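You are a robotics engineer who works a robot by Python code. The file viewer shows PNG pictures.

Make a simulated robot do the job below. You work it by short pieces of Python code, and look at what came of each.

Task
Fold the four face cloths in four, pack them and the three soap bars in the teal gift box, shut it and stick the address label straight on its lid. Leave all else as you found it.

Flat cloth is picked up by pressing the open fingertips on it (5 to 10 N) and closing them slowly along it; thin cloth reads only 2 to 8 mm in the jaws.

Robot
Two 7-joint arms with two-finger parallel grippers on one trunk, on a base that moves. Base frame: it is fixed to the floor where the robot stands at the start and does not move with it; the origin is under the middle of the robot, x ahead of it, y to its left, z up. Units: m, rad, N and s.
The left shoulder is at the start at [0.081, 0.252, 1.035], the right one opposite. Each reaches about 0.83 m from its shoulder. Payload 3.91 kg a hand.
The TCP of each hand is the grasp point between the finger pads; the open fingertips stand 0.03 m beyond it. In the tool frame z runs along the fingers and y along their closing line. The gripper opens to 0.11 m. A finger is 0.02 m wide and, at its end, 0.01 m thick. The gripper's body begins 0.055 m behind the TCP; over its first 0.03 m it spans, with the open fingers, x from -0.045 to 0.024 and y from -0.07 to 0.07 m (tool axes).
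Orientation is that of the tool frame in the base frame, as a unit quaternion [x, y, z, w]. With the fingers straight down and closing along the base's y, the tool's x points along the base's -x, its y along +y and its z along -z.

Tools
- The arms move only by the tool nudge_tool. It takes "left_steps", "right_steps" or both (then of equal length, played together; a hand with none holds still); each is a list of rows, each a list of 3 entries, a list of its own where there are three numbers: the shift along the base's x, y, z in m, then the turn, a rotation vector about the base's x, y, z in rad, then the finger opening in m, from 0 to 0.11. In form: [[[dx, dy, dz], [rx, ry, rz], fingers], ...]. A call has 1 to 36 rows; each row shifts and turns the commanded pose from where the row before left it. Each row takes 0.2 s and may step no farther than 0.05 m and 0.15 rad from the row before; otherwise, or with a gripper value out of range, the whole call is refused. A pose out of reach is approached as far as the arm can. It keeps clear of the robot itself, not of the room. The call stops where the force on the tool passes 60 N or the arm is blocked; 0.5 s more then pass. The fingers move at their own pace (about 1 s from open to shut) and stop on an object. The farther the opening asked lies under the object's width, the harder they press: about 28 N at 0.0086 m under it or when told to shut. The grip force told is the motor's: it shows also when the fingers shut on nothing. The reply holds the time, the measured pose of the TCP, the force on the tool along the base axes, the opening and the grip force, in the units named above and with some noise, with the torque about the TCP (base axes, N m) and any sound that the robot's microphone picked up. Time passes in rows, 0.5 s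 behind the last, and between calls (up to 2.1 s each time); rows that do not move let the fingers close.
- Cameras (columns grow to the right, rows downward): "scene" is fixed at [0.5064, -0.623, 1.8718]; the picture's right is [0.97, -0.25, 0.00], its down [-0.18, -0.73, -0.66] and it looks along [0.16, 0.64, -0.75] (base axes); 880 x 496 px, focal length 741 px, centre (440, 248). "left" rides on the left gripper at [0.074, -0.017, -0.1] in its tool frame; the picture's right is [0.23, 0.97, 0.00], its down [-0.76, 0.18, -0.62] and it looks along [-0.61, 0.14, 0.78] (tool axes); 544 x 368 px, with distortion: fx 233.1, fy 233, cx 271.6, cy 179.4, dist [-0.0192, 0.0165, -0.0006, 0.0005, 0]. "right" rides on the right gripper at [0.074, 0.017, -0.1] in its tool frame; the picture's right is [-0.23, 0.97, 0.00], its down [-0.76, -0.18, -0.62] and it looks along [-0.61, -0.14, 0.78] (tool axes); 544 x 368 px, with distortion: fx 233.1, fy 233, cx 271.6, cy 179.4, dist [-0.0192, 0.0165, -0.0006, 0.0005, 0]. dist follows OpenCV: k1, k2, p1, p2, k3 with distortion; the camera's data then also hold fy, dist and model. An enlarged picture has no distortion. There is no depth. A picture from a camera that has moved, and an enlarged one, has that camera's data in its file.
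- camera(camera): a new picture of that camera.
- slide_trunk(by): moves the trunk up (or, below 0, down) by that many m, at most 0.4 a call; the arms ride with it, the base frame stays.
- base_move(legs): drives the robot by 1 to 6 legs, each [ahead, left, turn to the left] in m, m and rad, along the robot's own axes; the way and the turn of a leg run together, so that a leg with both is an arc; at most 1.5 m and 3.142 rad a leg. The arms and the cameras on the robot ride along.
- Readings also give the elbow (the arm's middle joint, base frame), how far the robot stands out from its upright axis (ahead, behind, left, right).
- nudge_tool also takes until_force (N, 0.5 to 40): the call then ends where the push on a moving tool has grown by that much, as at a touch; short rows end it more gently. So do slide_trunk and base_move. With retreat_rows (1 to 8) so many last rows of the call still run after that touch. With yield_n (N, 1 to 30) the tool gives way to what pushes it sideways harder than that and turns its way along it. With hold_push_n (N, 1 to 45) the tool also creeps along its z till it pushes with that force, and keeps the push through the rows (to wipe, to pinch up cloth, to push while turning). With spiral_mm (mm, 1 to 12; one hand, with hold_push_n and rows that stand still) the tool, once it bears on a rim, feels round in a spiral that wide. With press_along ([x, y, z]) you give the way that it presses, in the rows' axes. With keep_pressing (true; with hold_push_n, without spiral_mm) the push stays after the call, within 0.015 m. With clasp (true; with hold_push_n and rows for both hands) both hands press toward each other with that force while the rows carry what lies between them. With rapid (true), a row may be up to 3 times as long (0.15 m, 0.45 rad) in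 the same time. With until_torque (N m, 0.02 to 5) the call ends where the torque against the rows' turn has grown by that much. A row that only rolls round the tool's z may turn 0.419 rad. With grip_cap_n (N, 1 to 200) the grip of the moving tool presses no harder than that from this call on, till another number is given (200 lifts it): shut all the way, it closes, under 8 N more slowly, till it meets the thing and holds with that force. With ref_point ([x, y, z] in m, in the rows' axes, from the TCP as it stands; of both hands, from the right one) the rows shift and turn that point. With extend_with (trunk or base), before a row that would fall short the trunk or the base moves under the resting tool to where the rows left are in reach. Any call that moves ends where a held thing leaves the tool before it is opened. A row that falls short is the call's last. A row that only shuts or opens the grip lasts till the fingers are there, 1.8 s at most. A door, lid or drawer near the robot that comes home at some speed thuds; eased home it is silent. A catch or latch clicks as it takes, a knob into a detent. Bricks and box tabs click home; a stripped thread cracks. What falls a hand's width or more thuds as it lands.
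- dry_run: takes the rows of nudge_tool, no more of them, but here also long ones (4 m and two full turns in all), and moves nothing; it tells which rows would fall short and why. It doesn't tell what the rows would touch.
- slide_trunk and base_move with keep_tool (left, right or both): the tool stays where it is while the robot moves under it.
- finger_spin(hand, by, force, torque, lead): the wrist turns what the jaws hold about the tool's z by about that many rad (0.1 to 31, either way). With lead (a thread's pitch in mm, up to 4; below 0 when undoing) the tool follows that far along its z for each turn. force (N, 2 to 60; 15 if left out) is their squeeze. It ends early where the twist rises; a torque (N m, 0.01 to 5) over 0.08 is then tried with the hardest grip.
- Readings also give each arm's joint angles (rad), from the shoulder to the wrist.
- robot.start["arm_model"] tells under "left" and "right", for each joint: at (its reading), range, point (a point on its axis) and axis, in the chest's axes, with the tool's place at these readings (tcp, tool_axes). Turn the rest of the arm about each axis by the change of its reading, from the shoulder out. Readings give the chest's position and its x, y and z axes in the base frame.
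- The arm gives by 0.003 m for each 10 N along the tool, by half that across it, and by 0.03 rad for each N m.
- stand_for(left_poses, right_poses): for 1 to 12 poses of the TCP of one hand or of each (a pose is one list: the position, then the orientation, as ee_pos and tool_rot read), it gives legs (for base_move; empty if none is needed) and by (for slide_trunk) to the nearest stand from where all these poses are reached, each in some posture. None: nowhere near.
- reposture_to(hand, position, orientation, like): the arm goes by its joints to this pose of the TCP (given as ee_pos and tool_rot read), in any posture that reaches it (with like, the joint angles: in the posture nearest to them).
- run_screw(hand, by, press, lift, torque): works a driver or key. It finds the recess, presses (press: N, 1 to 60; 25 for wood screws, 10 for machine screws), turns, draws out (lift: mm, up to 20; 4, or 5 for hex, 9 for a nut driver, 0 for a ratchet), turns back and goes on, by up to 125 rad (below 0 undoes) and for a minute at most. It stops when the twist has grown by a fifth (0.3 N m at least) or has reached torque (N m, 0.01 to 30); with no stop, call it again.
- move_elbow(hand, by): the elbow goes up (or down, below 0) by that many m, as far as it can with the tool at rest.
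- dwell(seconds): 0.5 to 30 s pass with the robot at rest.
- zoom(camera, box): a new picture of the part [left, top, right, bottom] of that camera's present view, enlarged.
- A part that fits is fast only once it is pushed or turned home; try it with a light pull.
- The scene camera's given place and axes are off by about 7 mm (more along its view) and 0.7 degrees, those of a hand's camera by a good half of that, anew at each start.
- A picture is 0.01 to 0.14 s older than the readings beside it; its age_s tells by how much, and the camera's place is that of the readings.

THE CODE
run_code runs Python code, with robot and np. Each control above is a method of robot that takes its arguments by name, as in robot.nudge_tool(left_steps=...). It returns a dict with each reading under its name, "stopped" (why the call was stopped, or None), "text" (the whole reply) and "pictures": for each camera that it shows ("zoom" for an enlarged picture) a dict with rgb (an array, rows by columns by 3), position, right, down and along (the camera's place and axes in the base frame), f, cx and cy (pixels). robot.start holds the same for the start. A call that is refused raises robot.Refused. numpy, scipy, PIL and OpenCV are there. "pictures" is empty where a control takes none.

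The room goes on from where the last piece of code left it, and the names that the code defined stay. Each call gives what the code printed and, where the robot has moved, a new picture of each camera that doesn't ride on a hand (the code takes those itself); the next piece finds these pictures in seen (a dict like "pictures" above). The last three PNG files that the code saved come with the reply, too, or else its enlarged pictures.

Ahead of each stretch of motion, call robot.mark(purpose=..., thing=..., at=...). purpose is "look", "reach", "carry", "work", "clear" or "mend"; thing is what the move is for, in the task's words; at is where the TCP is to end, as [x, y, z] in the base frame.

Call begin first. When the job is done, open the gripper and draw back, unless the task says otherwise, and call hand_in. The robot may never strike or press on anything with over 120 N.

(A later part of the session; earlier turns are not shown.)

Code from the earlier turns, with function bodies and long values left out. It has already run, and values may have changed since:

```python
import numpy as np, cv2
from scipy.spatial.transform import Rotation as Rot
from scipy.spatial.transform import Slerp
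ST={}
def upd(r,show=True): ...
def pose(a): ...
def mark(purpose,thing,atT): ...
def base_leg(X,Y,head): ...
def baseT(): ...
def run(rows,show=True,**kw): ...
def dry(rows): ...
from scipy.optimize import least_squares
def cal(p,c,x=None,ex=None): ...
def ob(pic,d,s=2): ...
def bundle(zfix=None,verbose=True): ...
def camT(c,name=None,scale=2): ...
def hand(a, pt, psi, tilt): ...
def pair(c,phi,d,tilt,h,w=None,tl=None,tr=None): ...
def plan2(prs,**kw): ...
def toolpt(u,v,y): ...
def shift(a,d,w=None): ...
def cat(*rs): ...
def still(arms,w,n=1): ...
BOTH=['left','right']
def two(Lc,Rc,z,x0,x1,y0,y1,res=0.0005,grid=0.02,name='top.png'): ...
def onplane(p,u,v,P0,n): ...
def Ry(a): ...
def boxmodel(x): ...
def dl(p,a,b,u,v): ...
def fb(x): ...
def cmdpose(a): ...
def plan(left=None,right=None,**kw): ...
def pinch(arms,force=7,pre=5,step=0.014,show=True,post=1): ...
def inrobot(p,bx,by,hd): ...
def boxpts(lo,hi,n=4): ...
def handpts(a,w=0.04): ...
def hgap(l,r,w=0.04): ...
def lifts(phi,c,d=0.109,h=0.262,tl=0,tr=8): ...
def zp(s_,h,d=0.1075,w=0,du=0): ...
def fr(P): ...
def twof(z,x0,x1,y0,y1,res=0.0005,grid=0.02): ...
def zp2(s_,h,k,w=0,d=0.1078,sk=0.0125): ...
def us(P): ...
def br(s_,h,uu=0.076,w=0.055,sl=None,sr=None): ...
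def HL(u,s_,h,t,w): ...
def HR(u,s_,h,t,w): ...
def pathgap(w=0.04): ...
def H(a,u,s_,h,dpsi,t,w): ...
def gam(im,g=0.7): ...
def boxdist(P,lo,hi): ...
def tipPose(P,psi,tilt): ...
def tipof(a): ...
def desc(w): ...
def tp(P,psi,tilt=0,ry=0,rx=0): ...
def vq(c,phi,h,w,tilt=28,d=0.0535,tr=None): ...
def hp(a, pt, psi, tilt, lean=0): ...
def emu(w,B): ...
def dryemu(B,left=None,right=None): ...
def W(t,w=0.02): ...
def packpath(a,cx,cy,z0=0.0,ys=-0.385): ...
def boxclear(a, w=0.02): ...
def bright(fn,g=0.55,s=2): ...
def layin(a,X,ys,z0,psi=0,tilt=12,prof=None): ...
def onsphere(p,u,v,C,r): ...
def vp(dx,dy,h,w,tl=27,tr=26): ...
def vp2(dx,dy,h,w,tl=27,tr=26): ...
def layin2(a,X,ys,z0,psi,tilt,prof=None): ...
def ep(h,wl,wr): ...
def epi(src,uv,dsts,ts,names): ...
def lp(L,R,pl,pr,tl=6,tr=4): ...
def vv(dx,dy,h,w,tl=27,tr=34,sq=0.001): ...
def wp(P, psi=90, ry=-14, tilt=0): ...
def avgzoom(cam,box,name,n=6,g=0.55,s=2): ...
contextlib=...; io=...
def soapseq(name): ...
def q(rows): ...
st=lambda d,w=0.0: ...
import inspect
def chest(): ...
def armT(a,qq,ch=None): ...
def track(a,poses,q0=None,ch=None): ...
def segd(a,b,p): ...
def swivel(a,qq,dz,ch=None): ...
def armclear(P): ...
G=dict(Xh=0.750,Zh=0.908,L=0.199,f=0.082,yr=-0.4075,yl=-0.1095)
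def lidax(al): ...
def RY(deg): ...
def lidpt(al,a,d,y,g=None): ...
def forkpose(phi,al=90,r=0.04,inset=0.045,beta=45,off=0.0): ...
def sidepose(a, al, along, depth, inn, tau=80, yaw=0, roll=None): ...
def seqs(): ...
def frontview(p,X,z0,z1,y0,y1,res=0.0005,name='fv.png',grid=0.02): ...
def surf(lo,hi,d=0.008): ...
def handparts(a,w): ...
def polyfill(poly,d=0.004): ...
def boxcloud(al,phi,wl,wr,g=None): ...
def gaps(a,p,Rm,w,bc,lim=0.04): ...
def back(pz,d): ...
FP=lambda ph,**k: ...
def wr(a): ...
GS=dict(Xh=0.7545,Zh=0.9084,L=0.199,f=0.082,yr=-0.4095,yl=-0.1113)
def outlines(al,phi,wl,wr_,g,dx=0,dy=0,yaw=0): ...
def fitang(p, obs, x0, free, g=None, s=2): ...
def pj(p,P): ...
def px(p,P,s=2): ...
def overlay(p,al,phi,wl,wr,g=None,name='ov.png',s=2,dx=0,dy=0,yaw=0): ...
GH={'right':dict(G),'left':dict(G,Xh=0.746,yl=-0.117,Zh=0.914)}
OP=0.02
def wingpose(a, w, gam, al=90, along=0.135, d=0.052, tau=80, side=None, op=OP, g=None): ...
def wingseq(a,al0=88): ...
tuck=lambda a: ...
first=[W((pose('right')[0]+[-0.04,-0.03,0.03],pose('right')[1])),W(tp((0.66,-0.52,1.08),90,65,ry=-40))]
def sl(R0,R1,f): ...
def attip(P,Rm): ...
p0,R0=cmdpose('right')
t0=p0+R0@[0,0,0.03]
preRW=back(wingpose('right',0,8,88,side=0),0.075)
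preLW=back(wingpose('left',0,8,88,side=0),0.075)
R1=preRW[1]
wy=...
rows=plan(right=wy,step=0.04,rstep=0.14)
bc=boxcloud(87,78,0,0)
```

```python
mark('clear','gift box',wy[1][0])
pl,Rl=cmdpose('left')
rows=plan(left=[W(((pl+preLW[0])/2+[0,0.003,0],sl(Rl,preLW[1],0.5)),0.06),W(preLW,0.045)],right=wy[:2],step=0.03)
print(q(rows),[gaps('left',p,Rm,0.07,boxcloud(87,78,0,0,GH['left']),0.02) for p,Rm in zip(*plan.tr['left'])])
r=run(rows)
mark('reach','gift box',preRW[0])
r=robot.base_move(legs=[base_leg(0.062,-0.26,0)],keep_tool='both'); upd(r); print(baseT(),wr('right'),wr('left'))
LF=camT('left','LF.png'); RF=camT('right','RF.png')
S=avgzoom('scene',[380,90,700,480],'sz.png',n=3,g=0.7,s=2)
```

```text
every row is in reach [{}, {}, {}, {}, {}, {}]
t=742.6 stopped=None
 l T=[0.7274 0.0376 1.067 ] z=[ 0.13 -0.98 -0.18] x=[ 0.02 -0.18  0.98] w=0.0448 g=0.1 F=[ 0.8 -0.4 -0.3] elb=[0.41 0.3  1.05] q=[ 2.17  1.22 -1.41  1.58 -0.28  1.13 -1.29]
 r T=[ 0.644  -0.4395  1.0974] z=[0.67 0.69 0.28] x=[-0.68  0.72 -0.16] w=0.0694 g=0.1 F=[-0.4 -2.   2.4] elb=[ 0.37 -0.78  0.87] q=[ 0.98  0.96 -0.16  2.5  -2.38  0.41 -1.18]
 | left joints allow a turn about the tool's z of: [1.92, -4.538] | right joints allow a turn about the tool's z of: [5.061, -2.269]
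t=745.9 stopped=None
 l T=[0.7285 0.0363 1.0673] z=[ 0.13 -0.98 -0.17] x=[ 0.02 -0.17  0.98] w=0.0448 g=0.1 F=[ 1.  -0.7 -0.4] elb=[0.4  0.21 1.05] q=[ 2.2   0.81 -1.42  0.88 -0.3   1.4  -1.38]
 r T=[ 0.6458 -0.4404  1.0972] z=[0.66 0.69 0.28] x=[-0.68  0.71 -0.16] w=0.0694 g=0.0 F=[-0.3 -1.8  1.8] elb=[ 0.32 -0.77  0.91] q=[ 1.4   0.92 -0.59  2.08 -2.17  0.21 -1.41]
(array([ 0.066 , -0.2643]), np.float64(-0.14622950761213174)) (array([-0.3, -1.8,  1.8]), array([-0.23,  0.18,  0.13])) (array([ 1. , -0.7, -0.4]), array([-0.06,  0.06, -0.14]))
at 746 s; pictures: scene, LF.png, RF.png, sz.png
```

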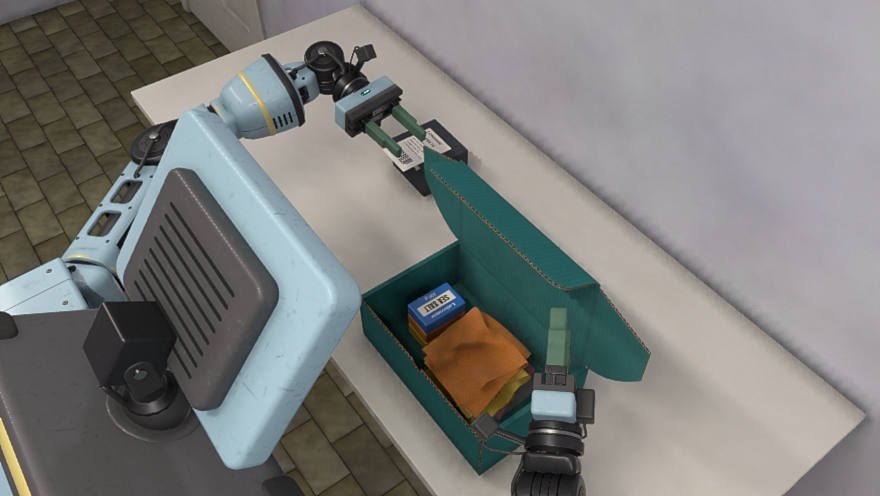

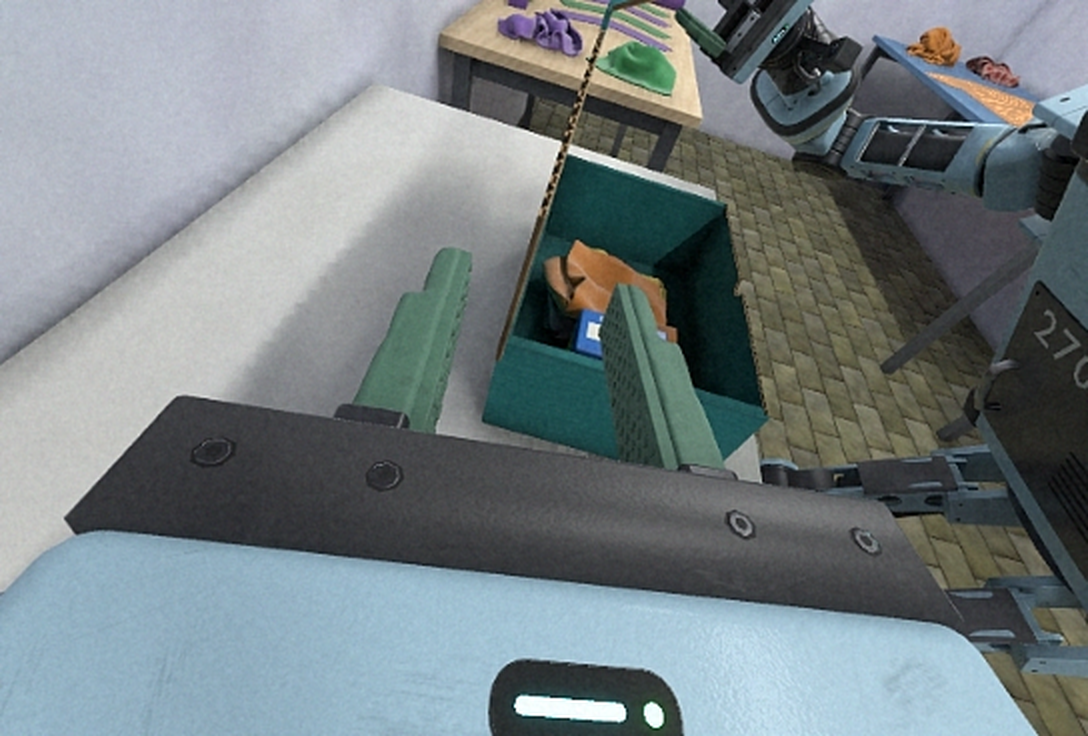

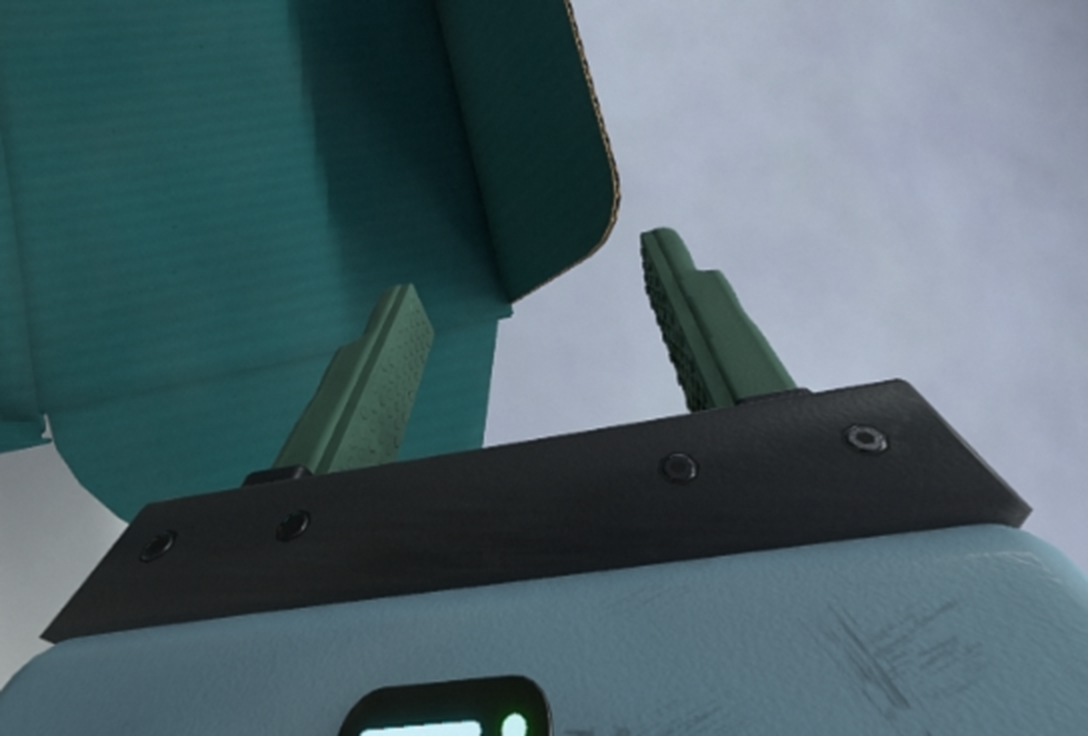

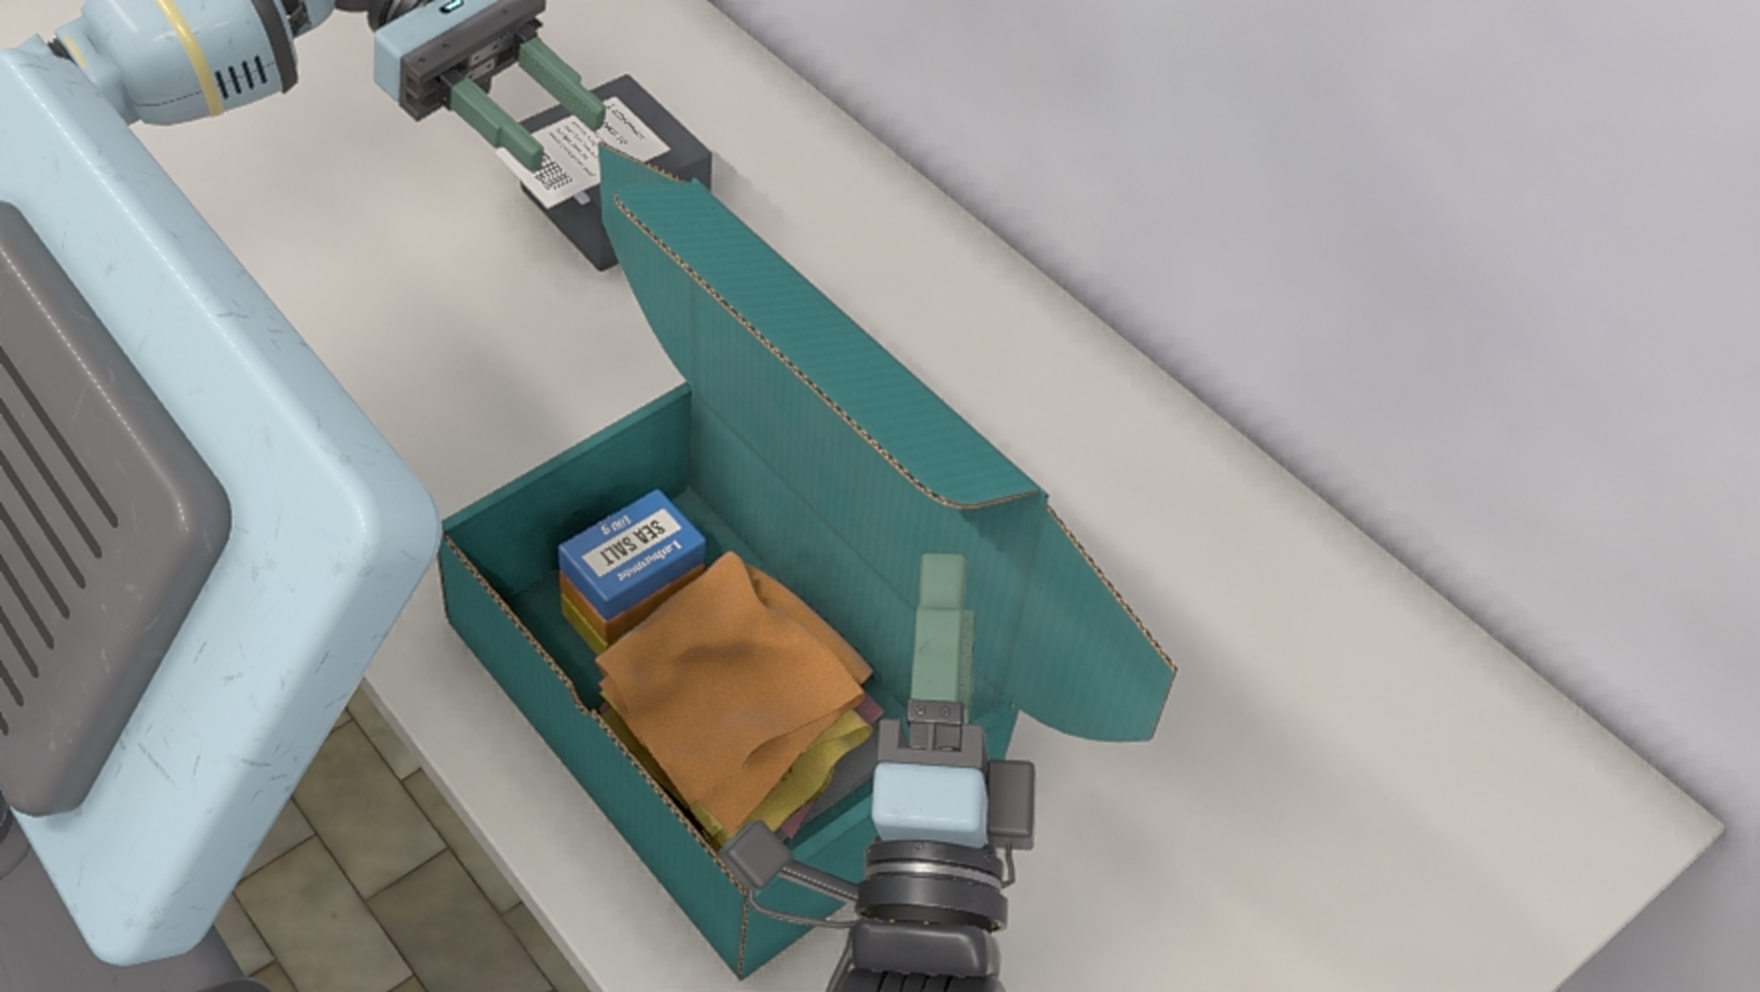

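```python
x=fitang(S,[('lid',1,(1048,494)),('lid',2,(694,180)),('wr',5,(1177,668)),('flap',(0,1),(990,503)),('flap',(2,3),(800,380)),('flap',(2,3),(900,466))],dict(al=87,phi=65,wl=0,wr=0),['al','phi']); print(x)
x2=fitang(RF,[('lid',1,(512,317)),('flap',(0,1),(590,255)),('flap',(2,3),(570,3)),('flap',(2,3),(607,140)),('lid',(1,2),(440,3))],dict(al=87,phi=65,wl=0,wr=0),['al','phi'],g=G); print(x2)
def fitframe(p,obs,x0,g,s=2):
    def res(z):
        o=outlines(x0['al'],x0['phi'],x0['wl'],x0['wr'],g); r_=[]
        for k,i,uv in obs:
            if isinstance(i,tuple):
                a,b=px(p,o[k][i[0]]+z,s),px(p,o[k][i[1]]+z,s); d=(b-a)/np.linalg.norm(b-a); e_=np.array(uv)-a; r_.append(d[0]*e_[1]-d[1]*e_[0])
            else: r_+=list(px(p,o[k][i]+z,s)-uv)
        return np.array(r_)
    so=least_squares(res,[0,0,0],x_scale=0.003); print('res',np.round(so.fun,1)); return so.x
print(fitframe(LF,[('wl',5,(541,215)),('rim',1,(767,418)),('rim',2,(726,203)),('lid',2,(612,8))],x,GS))
overlay(LF,**x,g=GH['left'])
```

```text
res [ 1.9  5.8  3.2 -1.2 -1.2  1.5  2.4 -4.   2.8]
{'dx': 0, 'dy': 0, 'yaw': 0, 'al': 87.4288, 'phi': 59.5596, 'wl': 0, 'wr': 0}
res [-7.3 -2.8  1.7  0.  -0.8 11.8]
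{'dx': 0, 'dy': 0, 'yaw': 0, 'al': 89.0161, 'phi': 56.639, 'wl': 0, 'wr': 0}
res [ 1.1 -7.8  5.   4.3  2.1  6.2 -4.9  5.1]
[-0.009  -0.0054  0.0091]
at 746 s; pictures: ov.png
```

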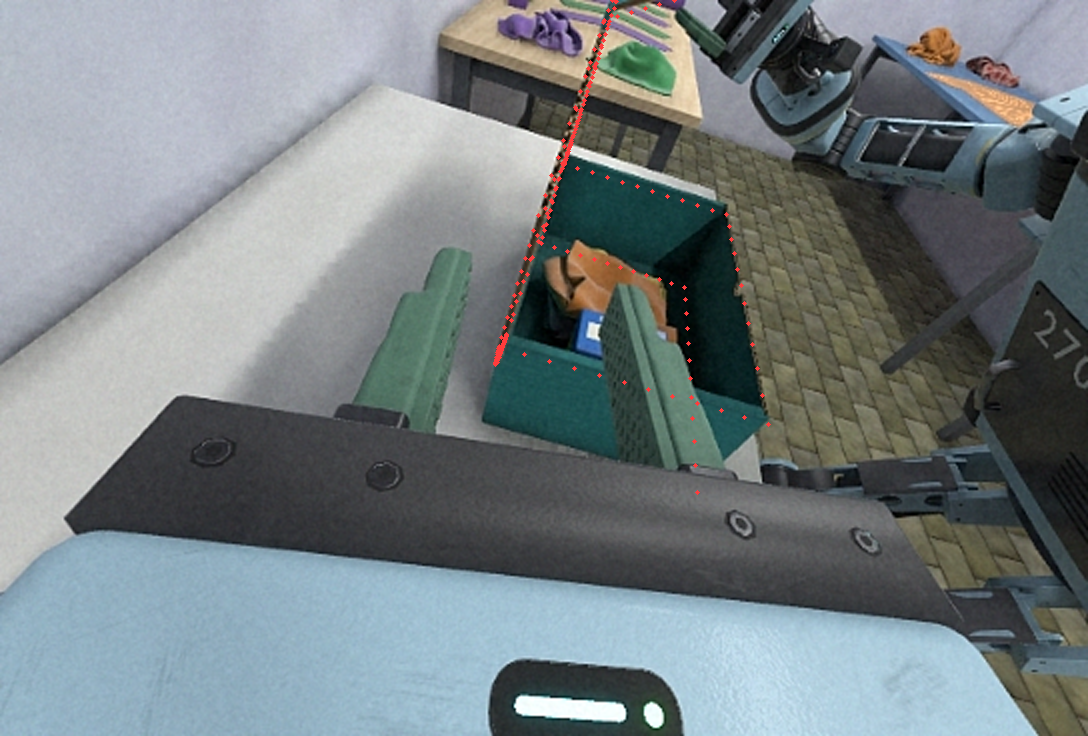

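```python
GH['left'].update(Xh=0.7455,yl=-0.1165,Zh=0.916)
rows=plan(right=wy[2:],step=0.04,rstep=0.14)
print(len(rows['right_steps']),q(rows))
bc=boxcloud(88,58,0,0)
print([gaps('right',p,Rm,0.06,bc,0.02) for p,Rm in zip(*plan.tr['right'])])
for qq,P in track('right',list(zip(*plan.tr['right'])))[::2]: print(np.round(P[3],2),np.round(qq,2))
```

```text
15 every row is in reach
[{}, {}, {}, {}, {}, {}, {}, {}, {}, {}, {}, {}, {}, {}, {}, {}]
[ 0.32 -0.77  0.91] [ 1.4   0.91 -0.6   2.08 -2.17  0.21 -1.42]
[ 0.29 -0.81  0.97] [ 1.61  1.14 -0.84  2.07 -1.73  0.11 -1.48]
[ 0.28 -0.82  0.98] [ 1.55  1.19 -0.71  2.01 -1.08  0.31 -1.85]
[ 0.27 -0.82  0.98] [ 1.55  1.21 -0.66  1.91 -0.9   0.52 -1.78]
[ 0.29 -0.81  0.98] [ 1.63  1.17 -0.69  1.75 -0.8   0.76 -1.65]
[ 0.32 -0.8   0.99] [ 1.73  1.08 -0.75  1.53 -0.75  0.99 -1.52]
[ 0.35 -0.77  0.99] [ 1.84  0.96 -0.82  1.29 -0.71  1.21 -1.38]
[ 0.4  -0.73  1.01] [ 1.95  0.8  -0.89  0.97 -0.69  1.43 -1.26]
at 746 s; pictures: scene
```

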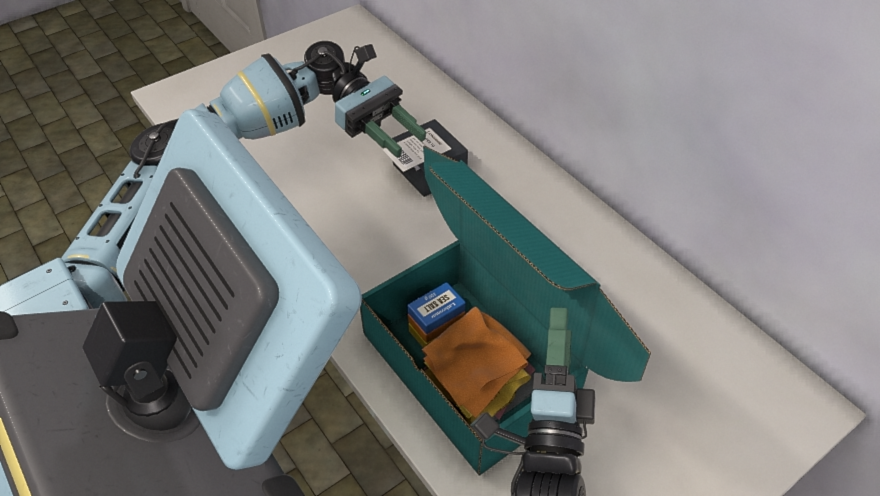

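```python
mark('reach','gift box',wingpose('right',0,12,88,side=0)[0])
r=run(rows); RG=camT('right','RG.png')
overlay(RG,88,58,0,0,g=GH['right'])
```

```text
t=749.5 stopped=None
 l T=[0.7285 0.0361 1.0673] z=[ 0.14 -0.98 -0.17] x=[ 0.02 -0.17  0.98] w=0.0448 g=0.1 F=[ 0.7 -0.6 -0.7] elb=[0.4  0.21 1.05] q=[ 2.2   0.81 -1.42  0.88 -0.3   1.4  -1.38]
 r T=[ 0.7307 -0.5622  1.061 ] z=[ 0.14  0.98 -0.17] x=[0.03 0.17 0.98] w=0.0454 g=0.0 F=[-0.5 -1.6  1.6] elb=[ 0.41 -0.72  1.01] q=[ 1.97  0.73 -0.86  0.86 -0.72  1.51 -1.22]
 | right joints allow a turn about the tool's z of: [4.538, -1.92]
at 750 s; pictures: scene, RG.png, ov.png
```

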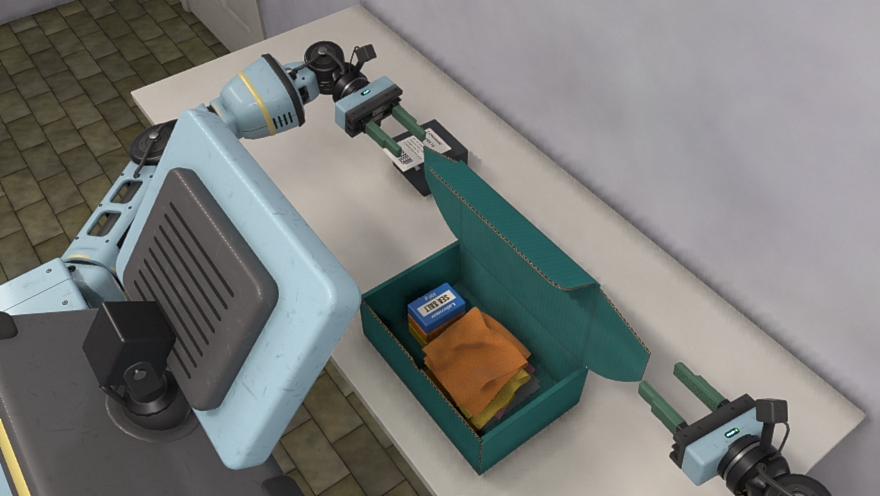

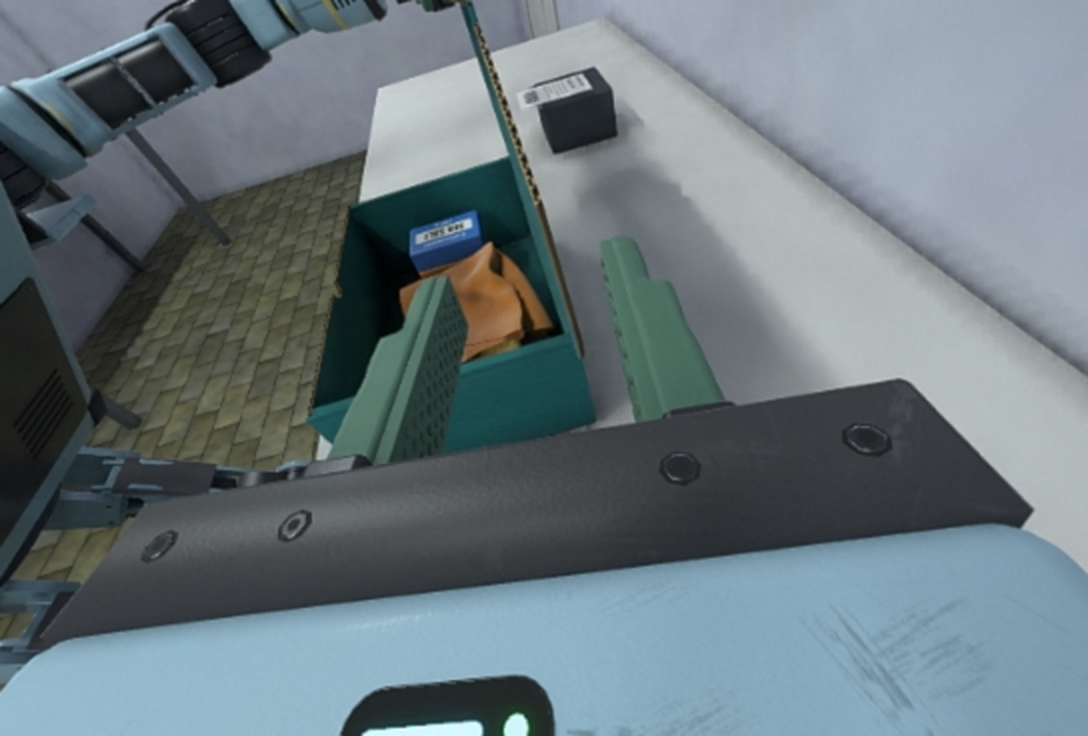

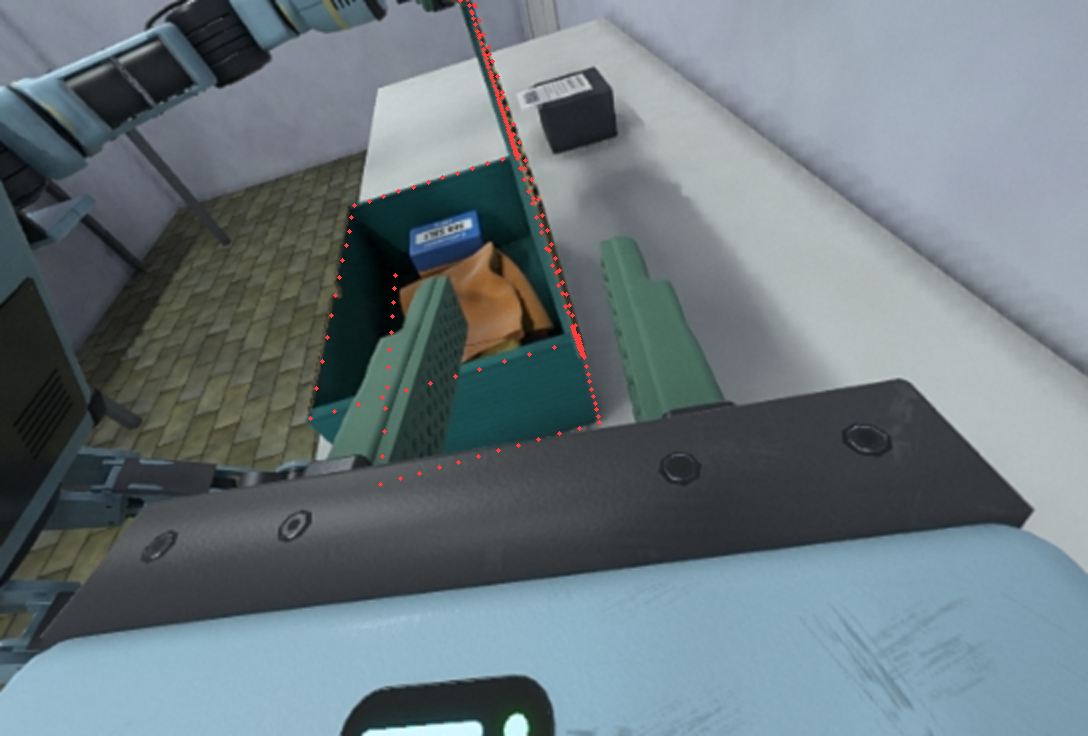

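```python
def both(f): return dict(left=f('left'),right=f('right'))
rows=plan(**both(lambda a:[W(back(wingpose(a,0,9,88,side=0),0.035),0.025),W(wingpose(a,0,12,88,side=0),OP)]),step=0.025)
r=run(rows,False); print(r['stopped'],wr('left'),wr('right'),ST['left_gripper_width'],ST['right_gripper_width'])
mark('work','gift box',wingpose('right',98,80,88)[0])
rows=plan(**both(lambda a:[W(wingpose(a,w,g_,88),OP) for w,g_ in((8,28),(30,50),(45,65),(58,78))]),step=0.03,rstep=0.11)
print(len(rows['right_steps']),q(rows))
r=run(rows); print(wr('left'),wr('right'))
LH=camT('left','LH.png'); RH=camT('right','RH.png')
S=avgzoom('scene',[340,90,700,480],'sz.png',n=3,g=0.7,s=2)
```

```text
None (array([ 1. , -0.7, -0.5]), array([-0.06,  0.04, -0.12])) (array([-0.4, -1.3,  1.7]), array([-0.17,  0.04, -0.03])) 0.0197 0.0221
12 every row is in reach
t=754.2 stopped=None
 l T=[ 0.6695 -0.073   1.0548] z=[ 0.96 -0.2  -0.17] x=[ 0.17 -0.03  0.99] w=0.0205 g=1.9 F=[0.  1.6 1.9] elb=[0.34 0.22 1.18] q=[ 2.88  0.83 -2.26  2.2   0.28 -0.92 -1.26]
 r T=[ 0.6751 -0.4501  1.0463] z=[ 0.96  0.2  -0.18] x=[0.17 0.04 0.98] w=0.0203 g=1.1 F=[-0.5 -3.8  1.1] elb=[ 0.37 -0.76  0.99] q=[ 1.89  0.9  -1.12  2.19 -2.79  1.13  1.15]
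 | left joints allow a turn about the tool's z of: [1.745, -6.283] | right joints allow a turn about the tool's z of: [2.443, -4.712]
(array([0. , 1.6, 1.9]), array([-0.02,  0.06,  0.  ])) (array([-0.5, -3.8,  1.1]), array([0.06, 0.19, 0.24]))
at 754 s; pictures: scene, LH.png, RH.png, sz.png
```

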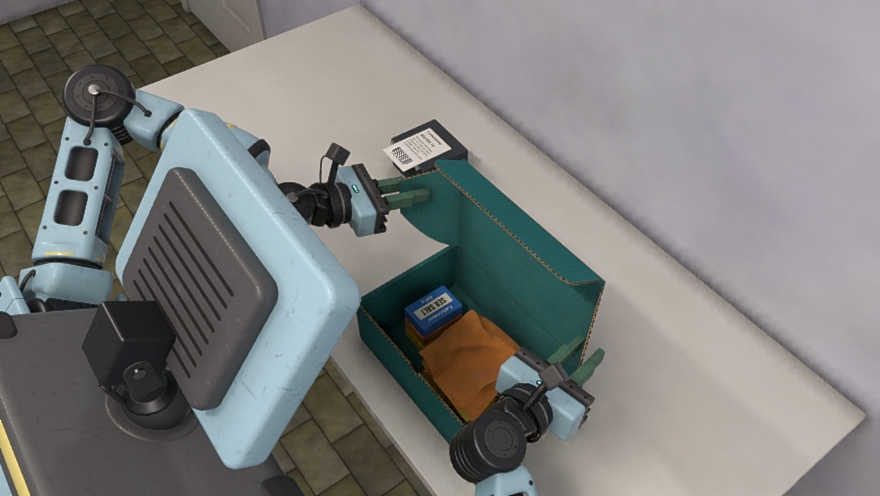

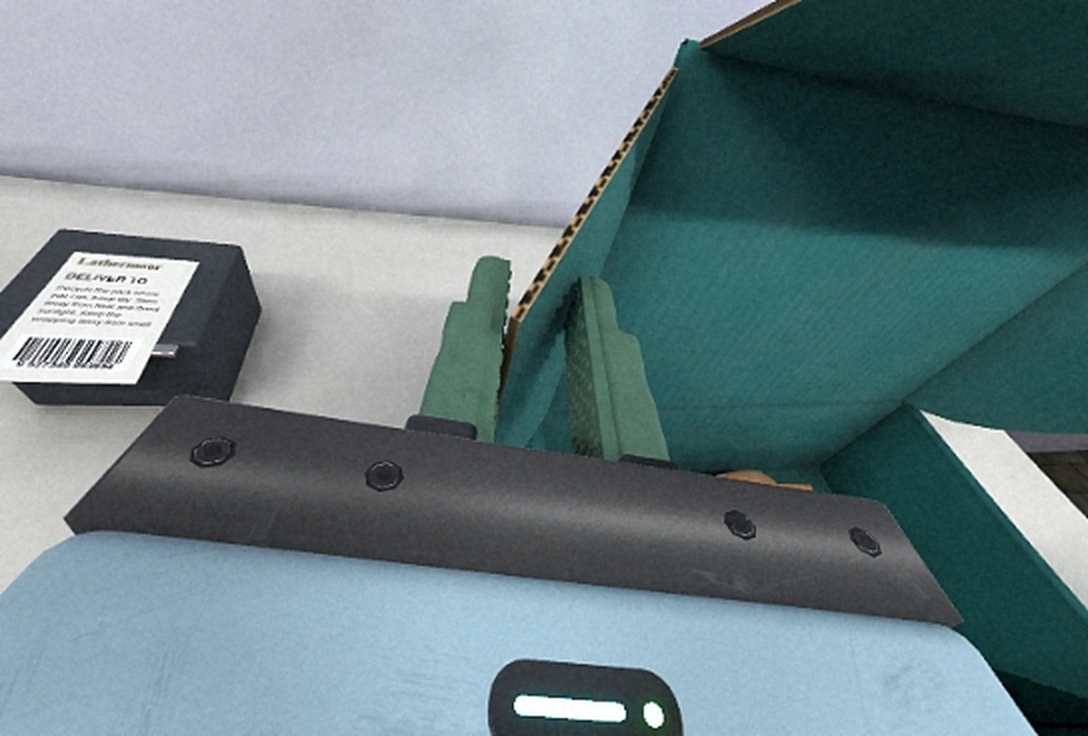

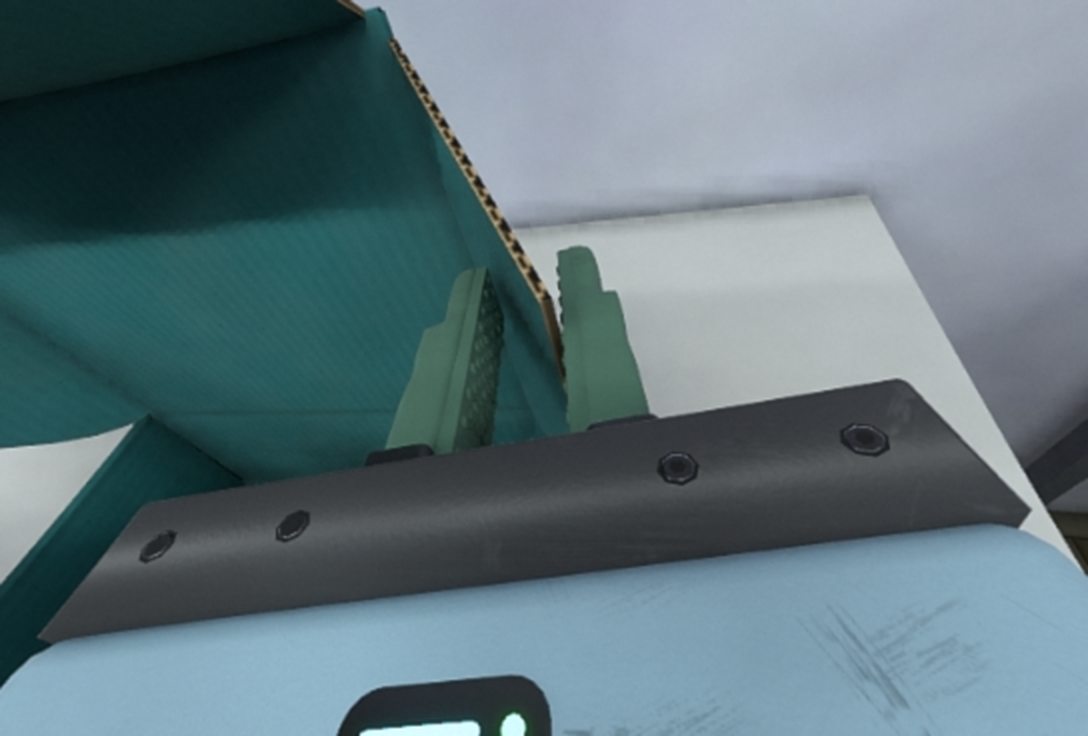

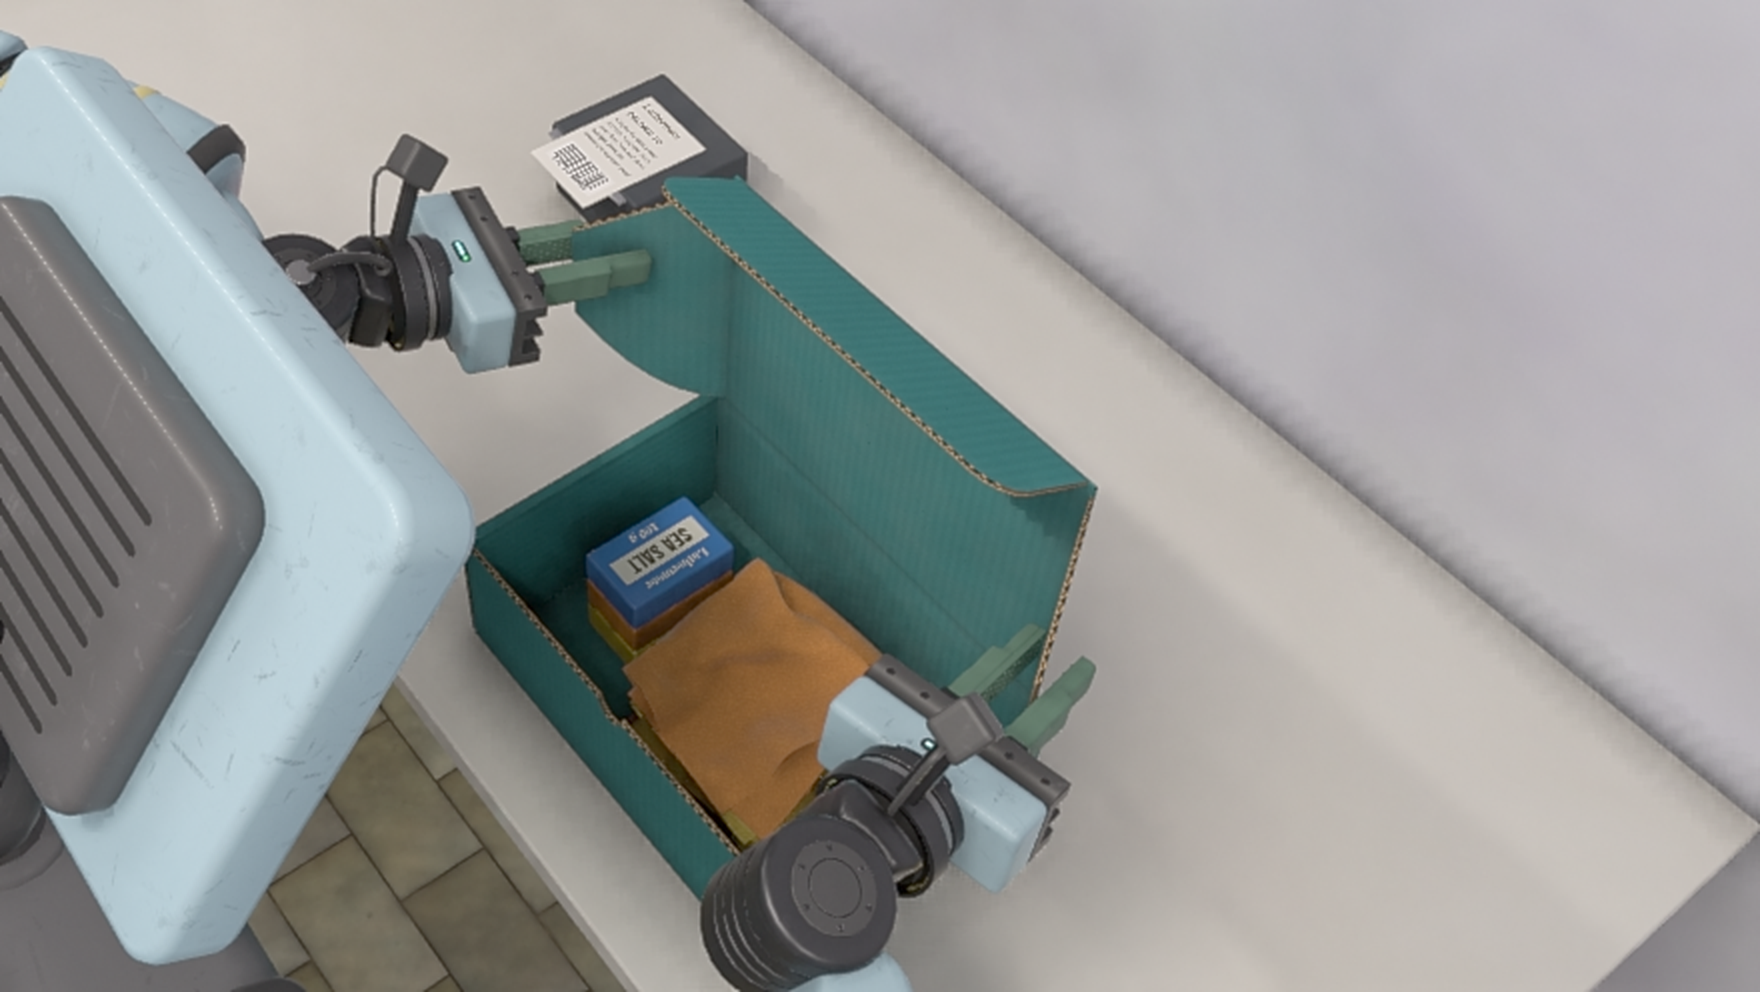

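```python
x=fitang(S,[('lid',1,(1097,486)),('lid',2,(738,177)),('wl',5,(575,228)),('wl',4,(576,311)),('rim',1,(472,533)),('rim',6,(472,629)),('flap',(2,3),(850,362)),('rim',(1,2),(680,790))],dict(al=88,phi=58,wl=58,wr=58),['al','phi','wl','dx','dy','yaw']); print(x)
def fitall(p,obs,x0,free,g,s=2,prior=None):
    def res(z):
        x=dict(x0,**dict(zip(free,z[3:]))); o=outlines(x['al'],x['phi'],x['wl'],x['wr'],g,0,0,x.get('yaw',0)); r_=[]
        for k,i,uv in obs:
            if isinstance(i,tuple):
                a,b=px(p,o[k][i[0]]+z[:3],s),px(p,o[k][i[1]]+z[:3],s); d=(b-a)/np.linalg.norm(b-a); e_=np.array(uv)-a; r_.append(d[0]*e_[1]-d[1]*e_[0])
            else: r_+=list(px(p,o[k][i]+z[:3],s)-uv)
        return np.r_[r_,z[:3]/0.003]
    so=least_squares(res,[0,0,0]+[x0[k] for k in free],x_scale=[0.003]*3+[1]*len(free)); print('res',np.round(so.fun,1)); return np.round(so.x[:3],4),dict(zip(free,np.round(so.x[3:],1)))
print('L',fitall(LH,[('lid',2,(684,40)),('wl',5,(514,318)),('wl',6,(677,68)),('lid',0,(906,402))],x,['al','wl'],GH['left']))
print('R',fitall(RH,[('lid',1,(382,7)),('wr',5,(547,295)),('wr',6,(392,38)),('lid',3,(152,414))],x,['al','wr'],GH['right']))
```

```text
res [ 1.4  2.7 -1.3 -2.   0.5  2.4  1.8 -2.6 -9.1  0.5  4.7 -0.4  0.   2.6]
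{'dx': -0.0066, 'dy': -0.001, 'yaw': 1.2609, 'al': 91.3212, 'phi': 60.9801, 'wl': 57.6464, 'wr': 58}
res [  2.1   3.1   0.2  -0.4   1.8  -5.9 -11.2   8.2  -1.9  -0.9   0.2]
L (array([-0.0057, -0.0027,  0.0006]), {'al': np.float64(90.6), 'wl': np.float64(54.3)})
res [ 0.1  4.6 -0.1 -0.2 -2.  -5.7  5.2  2.7 -4.5 -1.4  1.1]
R (array([-0.0136, -0.0042,  0.0033]), {'al': np.float64(91.5), 'wr': np.float64(57.8)})
at 754 s; pictures: none, as the robot has not moved
```

```python
GH['left'].update(Xh=0.740,yl=-0.119,Zh=0.9165); GH['right'].update(Xh=0.738,yr=-0.411,Zh=0.911)
DD=0.047
for a in BOTH: print(a,wingpose(a,57,78,91,d=DD)[0]-pose(a)[0])
rows=plan(**both(lambda a:[W(wingpose(a,w,g_,al,d=DD),OP) for w,g_,al in((70,79,91),(85,79,90),(100,79,89))]),step=0.015,rstep=0.11)
print(len(rows['right_steps']),q(rows))
rows2=plan(**both(lambda a:[W(wingpose(a,w,g_,al,d=DD,tau=t),OP) for w,g_,al,t in((70,79,91,80),(85,79,90,80),(100,79,89,80),(100,79,75,82),(100,79,60,86),(100,79,44,90))]),step=0.03,rstep=0.11)
print(q(rows2))
for a in BOTH:
    for qq,P in track(a,list(zip(*plan.tr[a])))[::2]: print(a,np.round(P[3],2),np.round(qq,2))
```

```text
left [ 0.0065 -0.0054  0.0026]
right [-0.0011 -0.0014  0.0056]
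5 every row is in reach
right hand would fall short: row 4, 5, 6, 7 (row 4: joint 5 at its end (1 is at the shoulder); short by 0.029 m and 0.035 rad; another posture of the arm reaches the last pose; with extend_with the ro
left [0.34 0.22 1.18] [ 2.88  0.83 -2.26  2.2   0.28 -0.93 -1.26]
left [0.37 0.18 1.2 ] [ 2.85  0.68 -2.2   2.2   0.34 -1.05 -1.2 ]
left [0.38 0.18 1.19] [ 2.8   0.67 -2.2   2.35  0.22 -1.25 -1.11]
left [0.4  0.17 1.16] [ 2.65  0.63 -2.28  2.46 -0.06 -1.5  -1.02]
right [ 0.37 -0.76  0.99] [ 1.9   0.9  -1.12  2.19 -2.79  1.14  1.15]
right [ 0.4  -0.73  0.99] [ 1.92  0.79 -1.14  2.22 -2.84  1.28  1.19]
right [ 0.39 -0.73  0.97] [ 1.84  0.79 -1.18  2.36 -3.    1.38  1.27]
right [ 0.37 -0.74  0.93] [ 1.69  0.83 -1.28  2.48 -3.33  1.4   1.36]
at 754 s; pictures: scene
```

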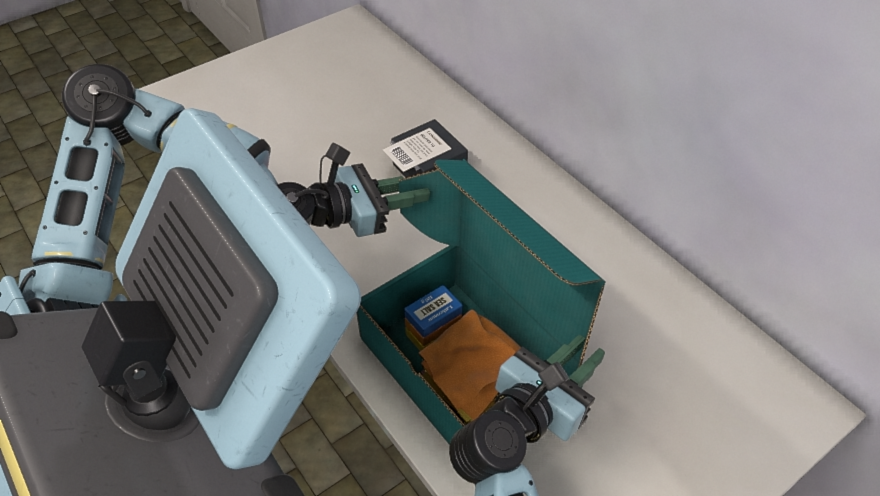

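```python
def rseq(a,taus,gams=(79,)*6,op=OP):
    return [W(wingpose(a,w,g_,al,d=DD,tau=t,op=op),op) for (w,al),t,g_ in zip(((70,91),(85,90),(100,89),(100,75),(100,60),(100,45)),taus,gams)]
for nm,taus in (('90',(80,80,80,82,86,90)),('80',(80,)*6),('70',(78,75,72,70,70,70))):
    rows2=plan(right=rseq('right',taus),step=0.03,rstep=0.11); print(nm,q(rows2))
    for dz in (-0.1,0,0.1,0.17):
        q0=swivel('right',ST['right_joint angles'],dz) if dz else None
        tr=track('right',list(zip(*plan.tr['right'])),q0); print('   ',dz,np.round(tr[0][0],2),np.round(tr[-1][0],2),np.round(tr[-1][1][3],2))
    print('   ',gaps('right',plan.tr['right'][0][-1],plan.tr['right'][1][-1],OP,boxcloud(45,58,100,100,GH['right']),0.03))
```

```text
90 right hand would fall short: row 4, 5, 6, 7 (row 4: joint 5 at its end (1 is at the shoulder); short by 0.022 m and 0.035 rad; another posture of the arm reaches the last pose; with extend_with the ro
    -0.1 [ 1.5   0.66 -0.62  2.19 -2.81  1.27  0.76] [ 1.19  0.64 -0.83  2.48 -3.42  1.28  0.98] [ 0.32 -0.7   0.82]
    0 [ 1.9   0.9  -1.12  2.19 -2.79  1.14  1.15] [ 1.65  0.83 -1.31  2.48 -3.42  1.39  1.38] [ 0.37 -0.74  0.93]
    0.1 [ 2.43  0.94 -1.75  2.19 -2.81  1.02  1.52] [ 2.2   0.82 -1.89  2.48 -3.37  1.49  1.77] [ 0.4  -0.74  1.04]
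    0.17 [ 2.78  0.86 -2.17  2.19 -2.86  0.94  1.81] [ 2.52  0.69 -2.23  2.48 -3.31  1.55  2.05] [ 0.41 -0.71  1.12]
    {'f+:wr': 0.002, 'f-:wr': 0.003, 'body:walls': 0.02}
80 right hand would fall short: row 5, 6, 7 (row 5: joint 5 at its end (1 is at the shoulder); short by 0.025 m and 0.0 rad; another posture of the arm reaches the last pose; with extend_with the robot l
    -0.1 [ 1.5   0.66 -0.62  2.19 -2.81  1.27  0.76] [ 1.31  0.62 -0.8   2.49 -3.16  1.47  0.91] [ 0.35 -0.69  0.84]
    0 [ 1.9   0.9  -1.12  2.19 -2.79  1.14  1.15] [ 1.75  0.82 -1.26  2.49 -3.1   1.47  1.32] [ 0.38 -0.74  0.95]
    0.1 [ 2.43  0.94 -1.75  2.19 -2.81  1.02  1.52] [ 2.29  0.83 -1.83  2.49 -3.05  1.44  1.72] [ 0.39 -0.74  1.06]
    0.17 [ 2.78  0.86 -2.17  2.19 -2.86  0.94  1.81] [ 2.63  0.72 -2.18  2.49 -3.03  1.41  2.  ] [ 0.39 -0.71  1.15]
    {'body:flap': 0.019, 'f+:wr': 0.001, 'f-:wr': 0.005}
70 every row is in reach
    -0.1 [ 1.5   0.66 -0.62  2.19 -2.81  1.27  0.76] [ 1.44  0.59 -0.77  2.46 -2.91  1.65  0.91] [ 0.38 -0.68  0.87]
    0 [ 1.9   0.9  -1.12  2.19 -2.79  1.14  1.15] [ 1.86  0.8  -1.22  2.46 -2.79  1.53  1.3 ] [ 0.39 -0.73  0.98]
    0.1 [ 2.43  0.94 -1.75  2.19 -2.81  1.02  1.52] [ 2.41  0.83 -1.8   2.46 -2.74  1.38  1.67] [ 0.39 -0.74  1.09]
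    0.17 [ 2.78  0.86 -2.17  2.19 -2.86  0.94  1.81] [ 2.76  0.71 -2.17  2.46 -2.73  1.26  1.95] [ 0.38 -0.71  1.18]
    {'body:flap': 0.002, 'f+:flap': 0.028, 'f-:flap': 0.023, 'f+:wr': 0.001, 'f-:wr': 0.006}
at 754 s; pictures: scene
```

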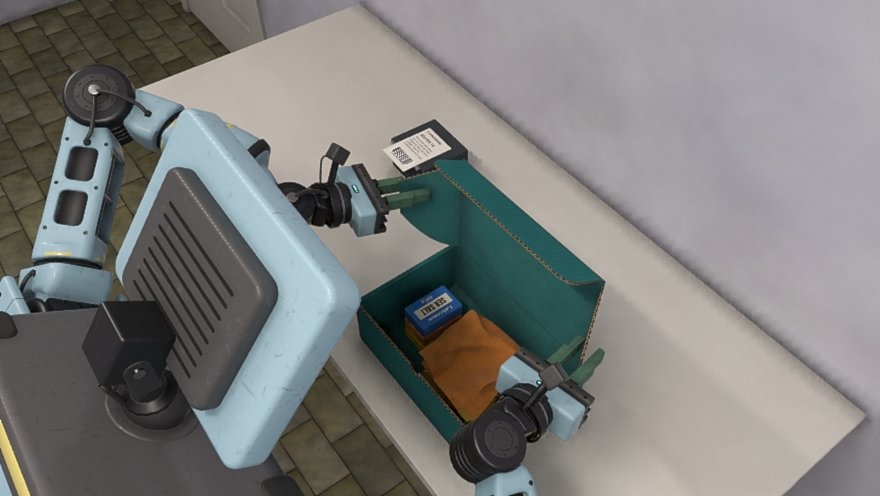

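```python
rows=plan(left=rseq('left',(79,78,77,0,0,0))[:3],right=rseq('right',(78,75,72,0,0,0))[:3],step=0.015,rstep=0.11)
print(len(rows['right_steps']),q(rows))
r=run(rows); print(wr('left'),wr('right'))
LI=camT('left','LI.png'); RI=camT('right','RI.png')
S=avgzoom('scene',[340,90,700,480],'sz.png',n=3,g=0.7,s=2)
```

```text
5 every row is in reach
t=755.6 stopped=None
 l T=[ 0.6609 -0.1304  1.057 ] z=[ 0.96 -0.18 -0.23] x=[ 0.22 -0.04  0.97] w=0.0200 g=1.3 F=[ 1.3  1.8 -0.5] elb=[0.38 0.19 1.16] q=[ 2.68  0.73 -1.96  2.18  0.45 -1.13 -1.42]
 r T=[ 0.6587 -0.4001  1.0546] z=[ 0.94  0.18 -0.3 ] x=[0.3  0.06 0.95] w=0.0203 g=0.6 F=[-1.3 -3.7  2.5] elb=[ 0.41 -0.72  1.01] q=[ 2.    0.74 -1.13  2.18 -2.64  1.38  1.14]
 | left joints allow a turn about the tool's z of: [1.745, -6.283] | right joints allow a turn about the tool's z of: [2.269, -4.887]
(array([ 1.3,  1.8, -0.5]), array([-0.  ,  0.12,  0.12])) (array([-1.3, -3.7,  2.5]), array([0.04, 0.15, 0.09]))
at 756 s; pictures: scene, LI.png, RI.png, sz.png
```

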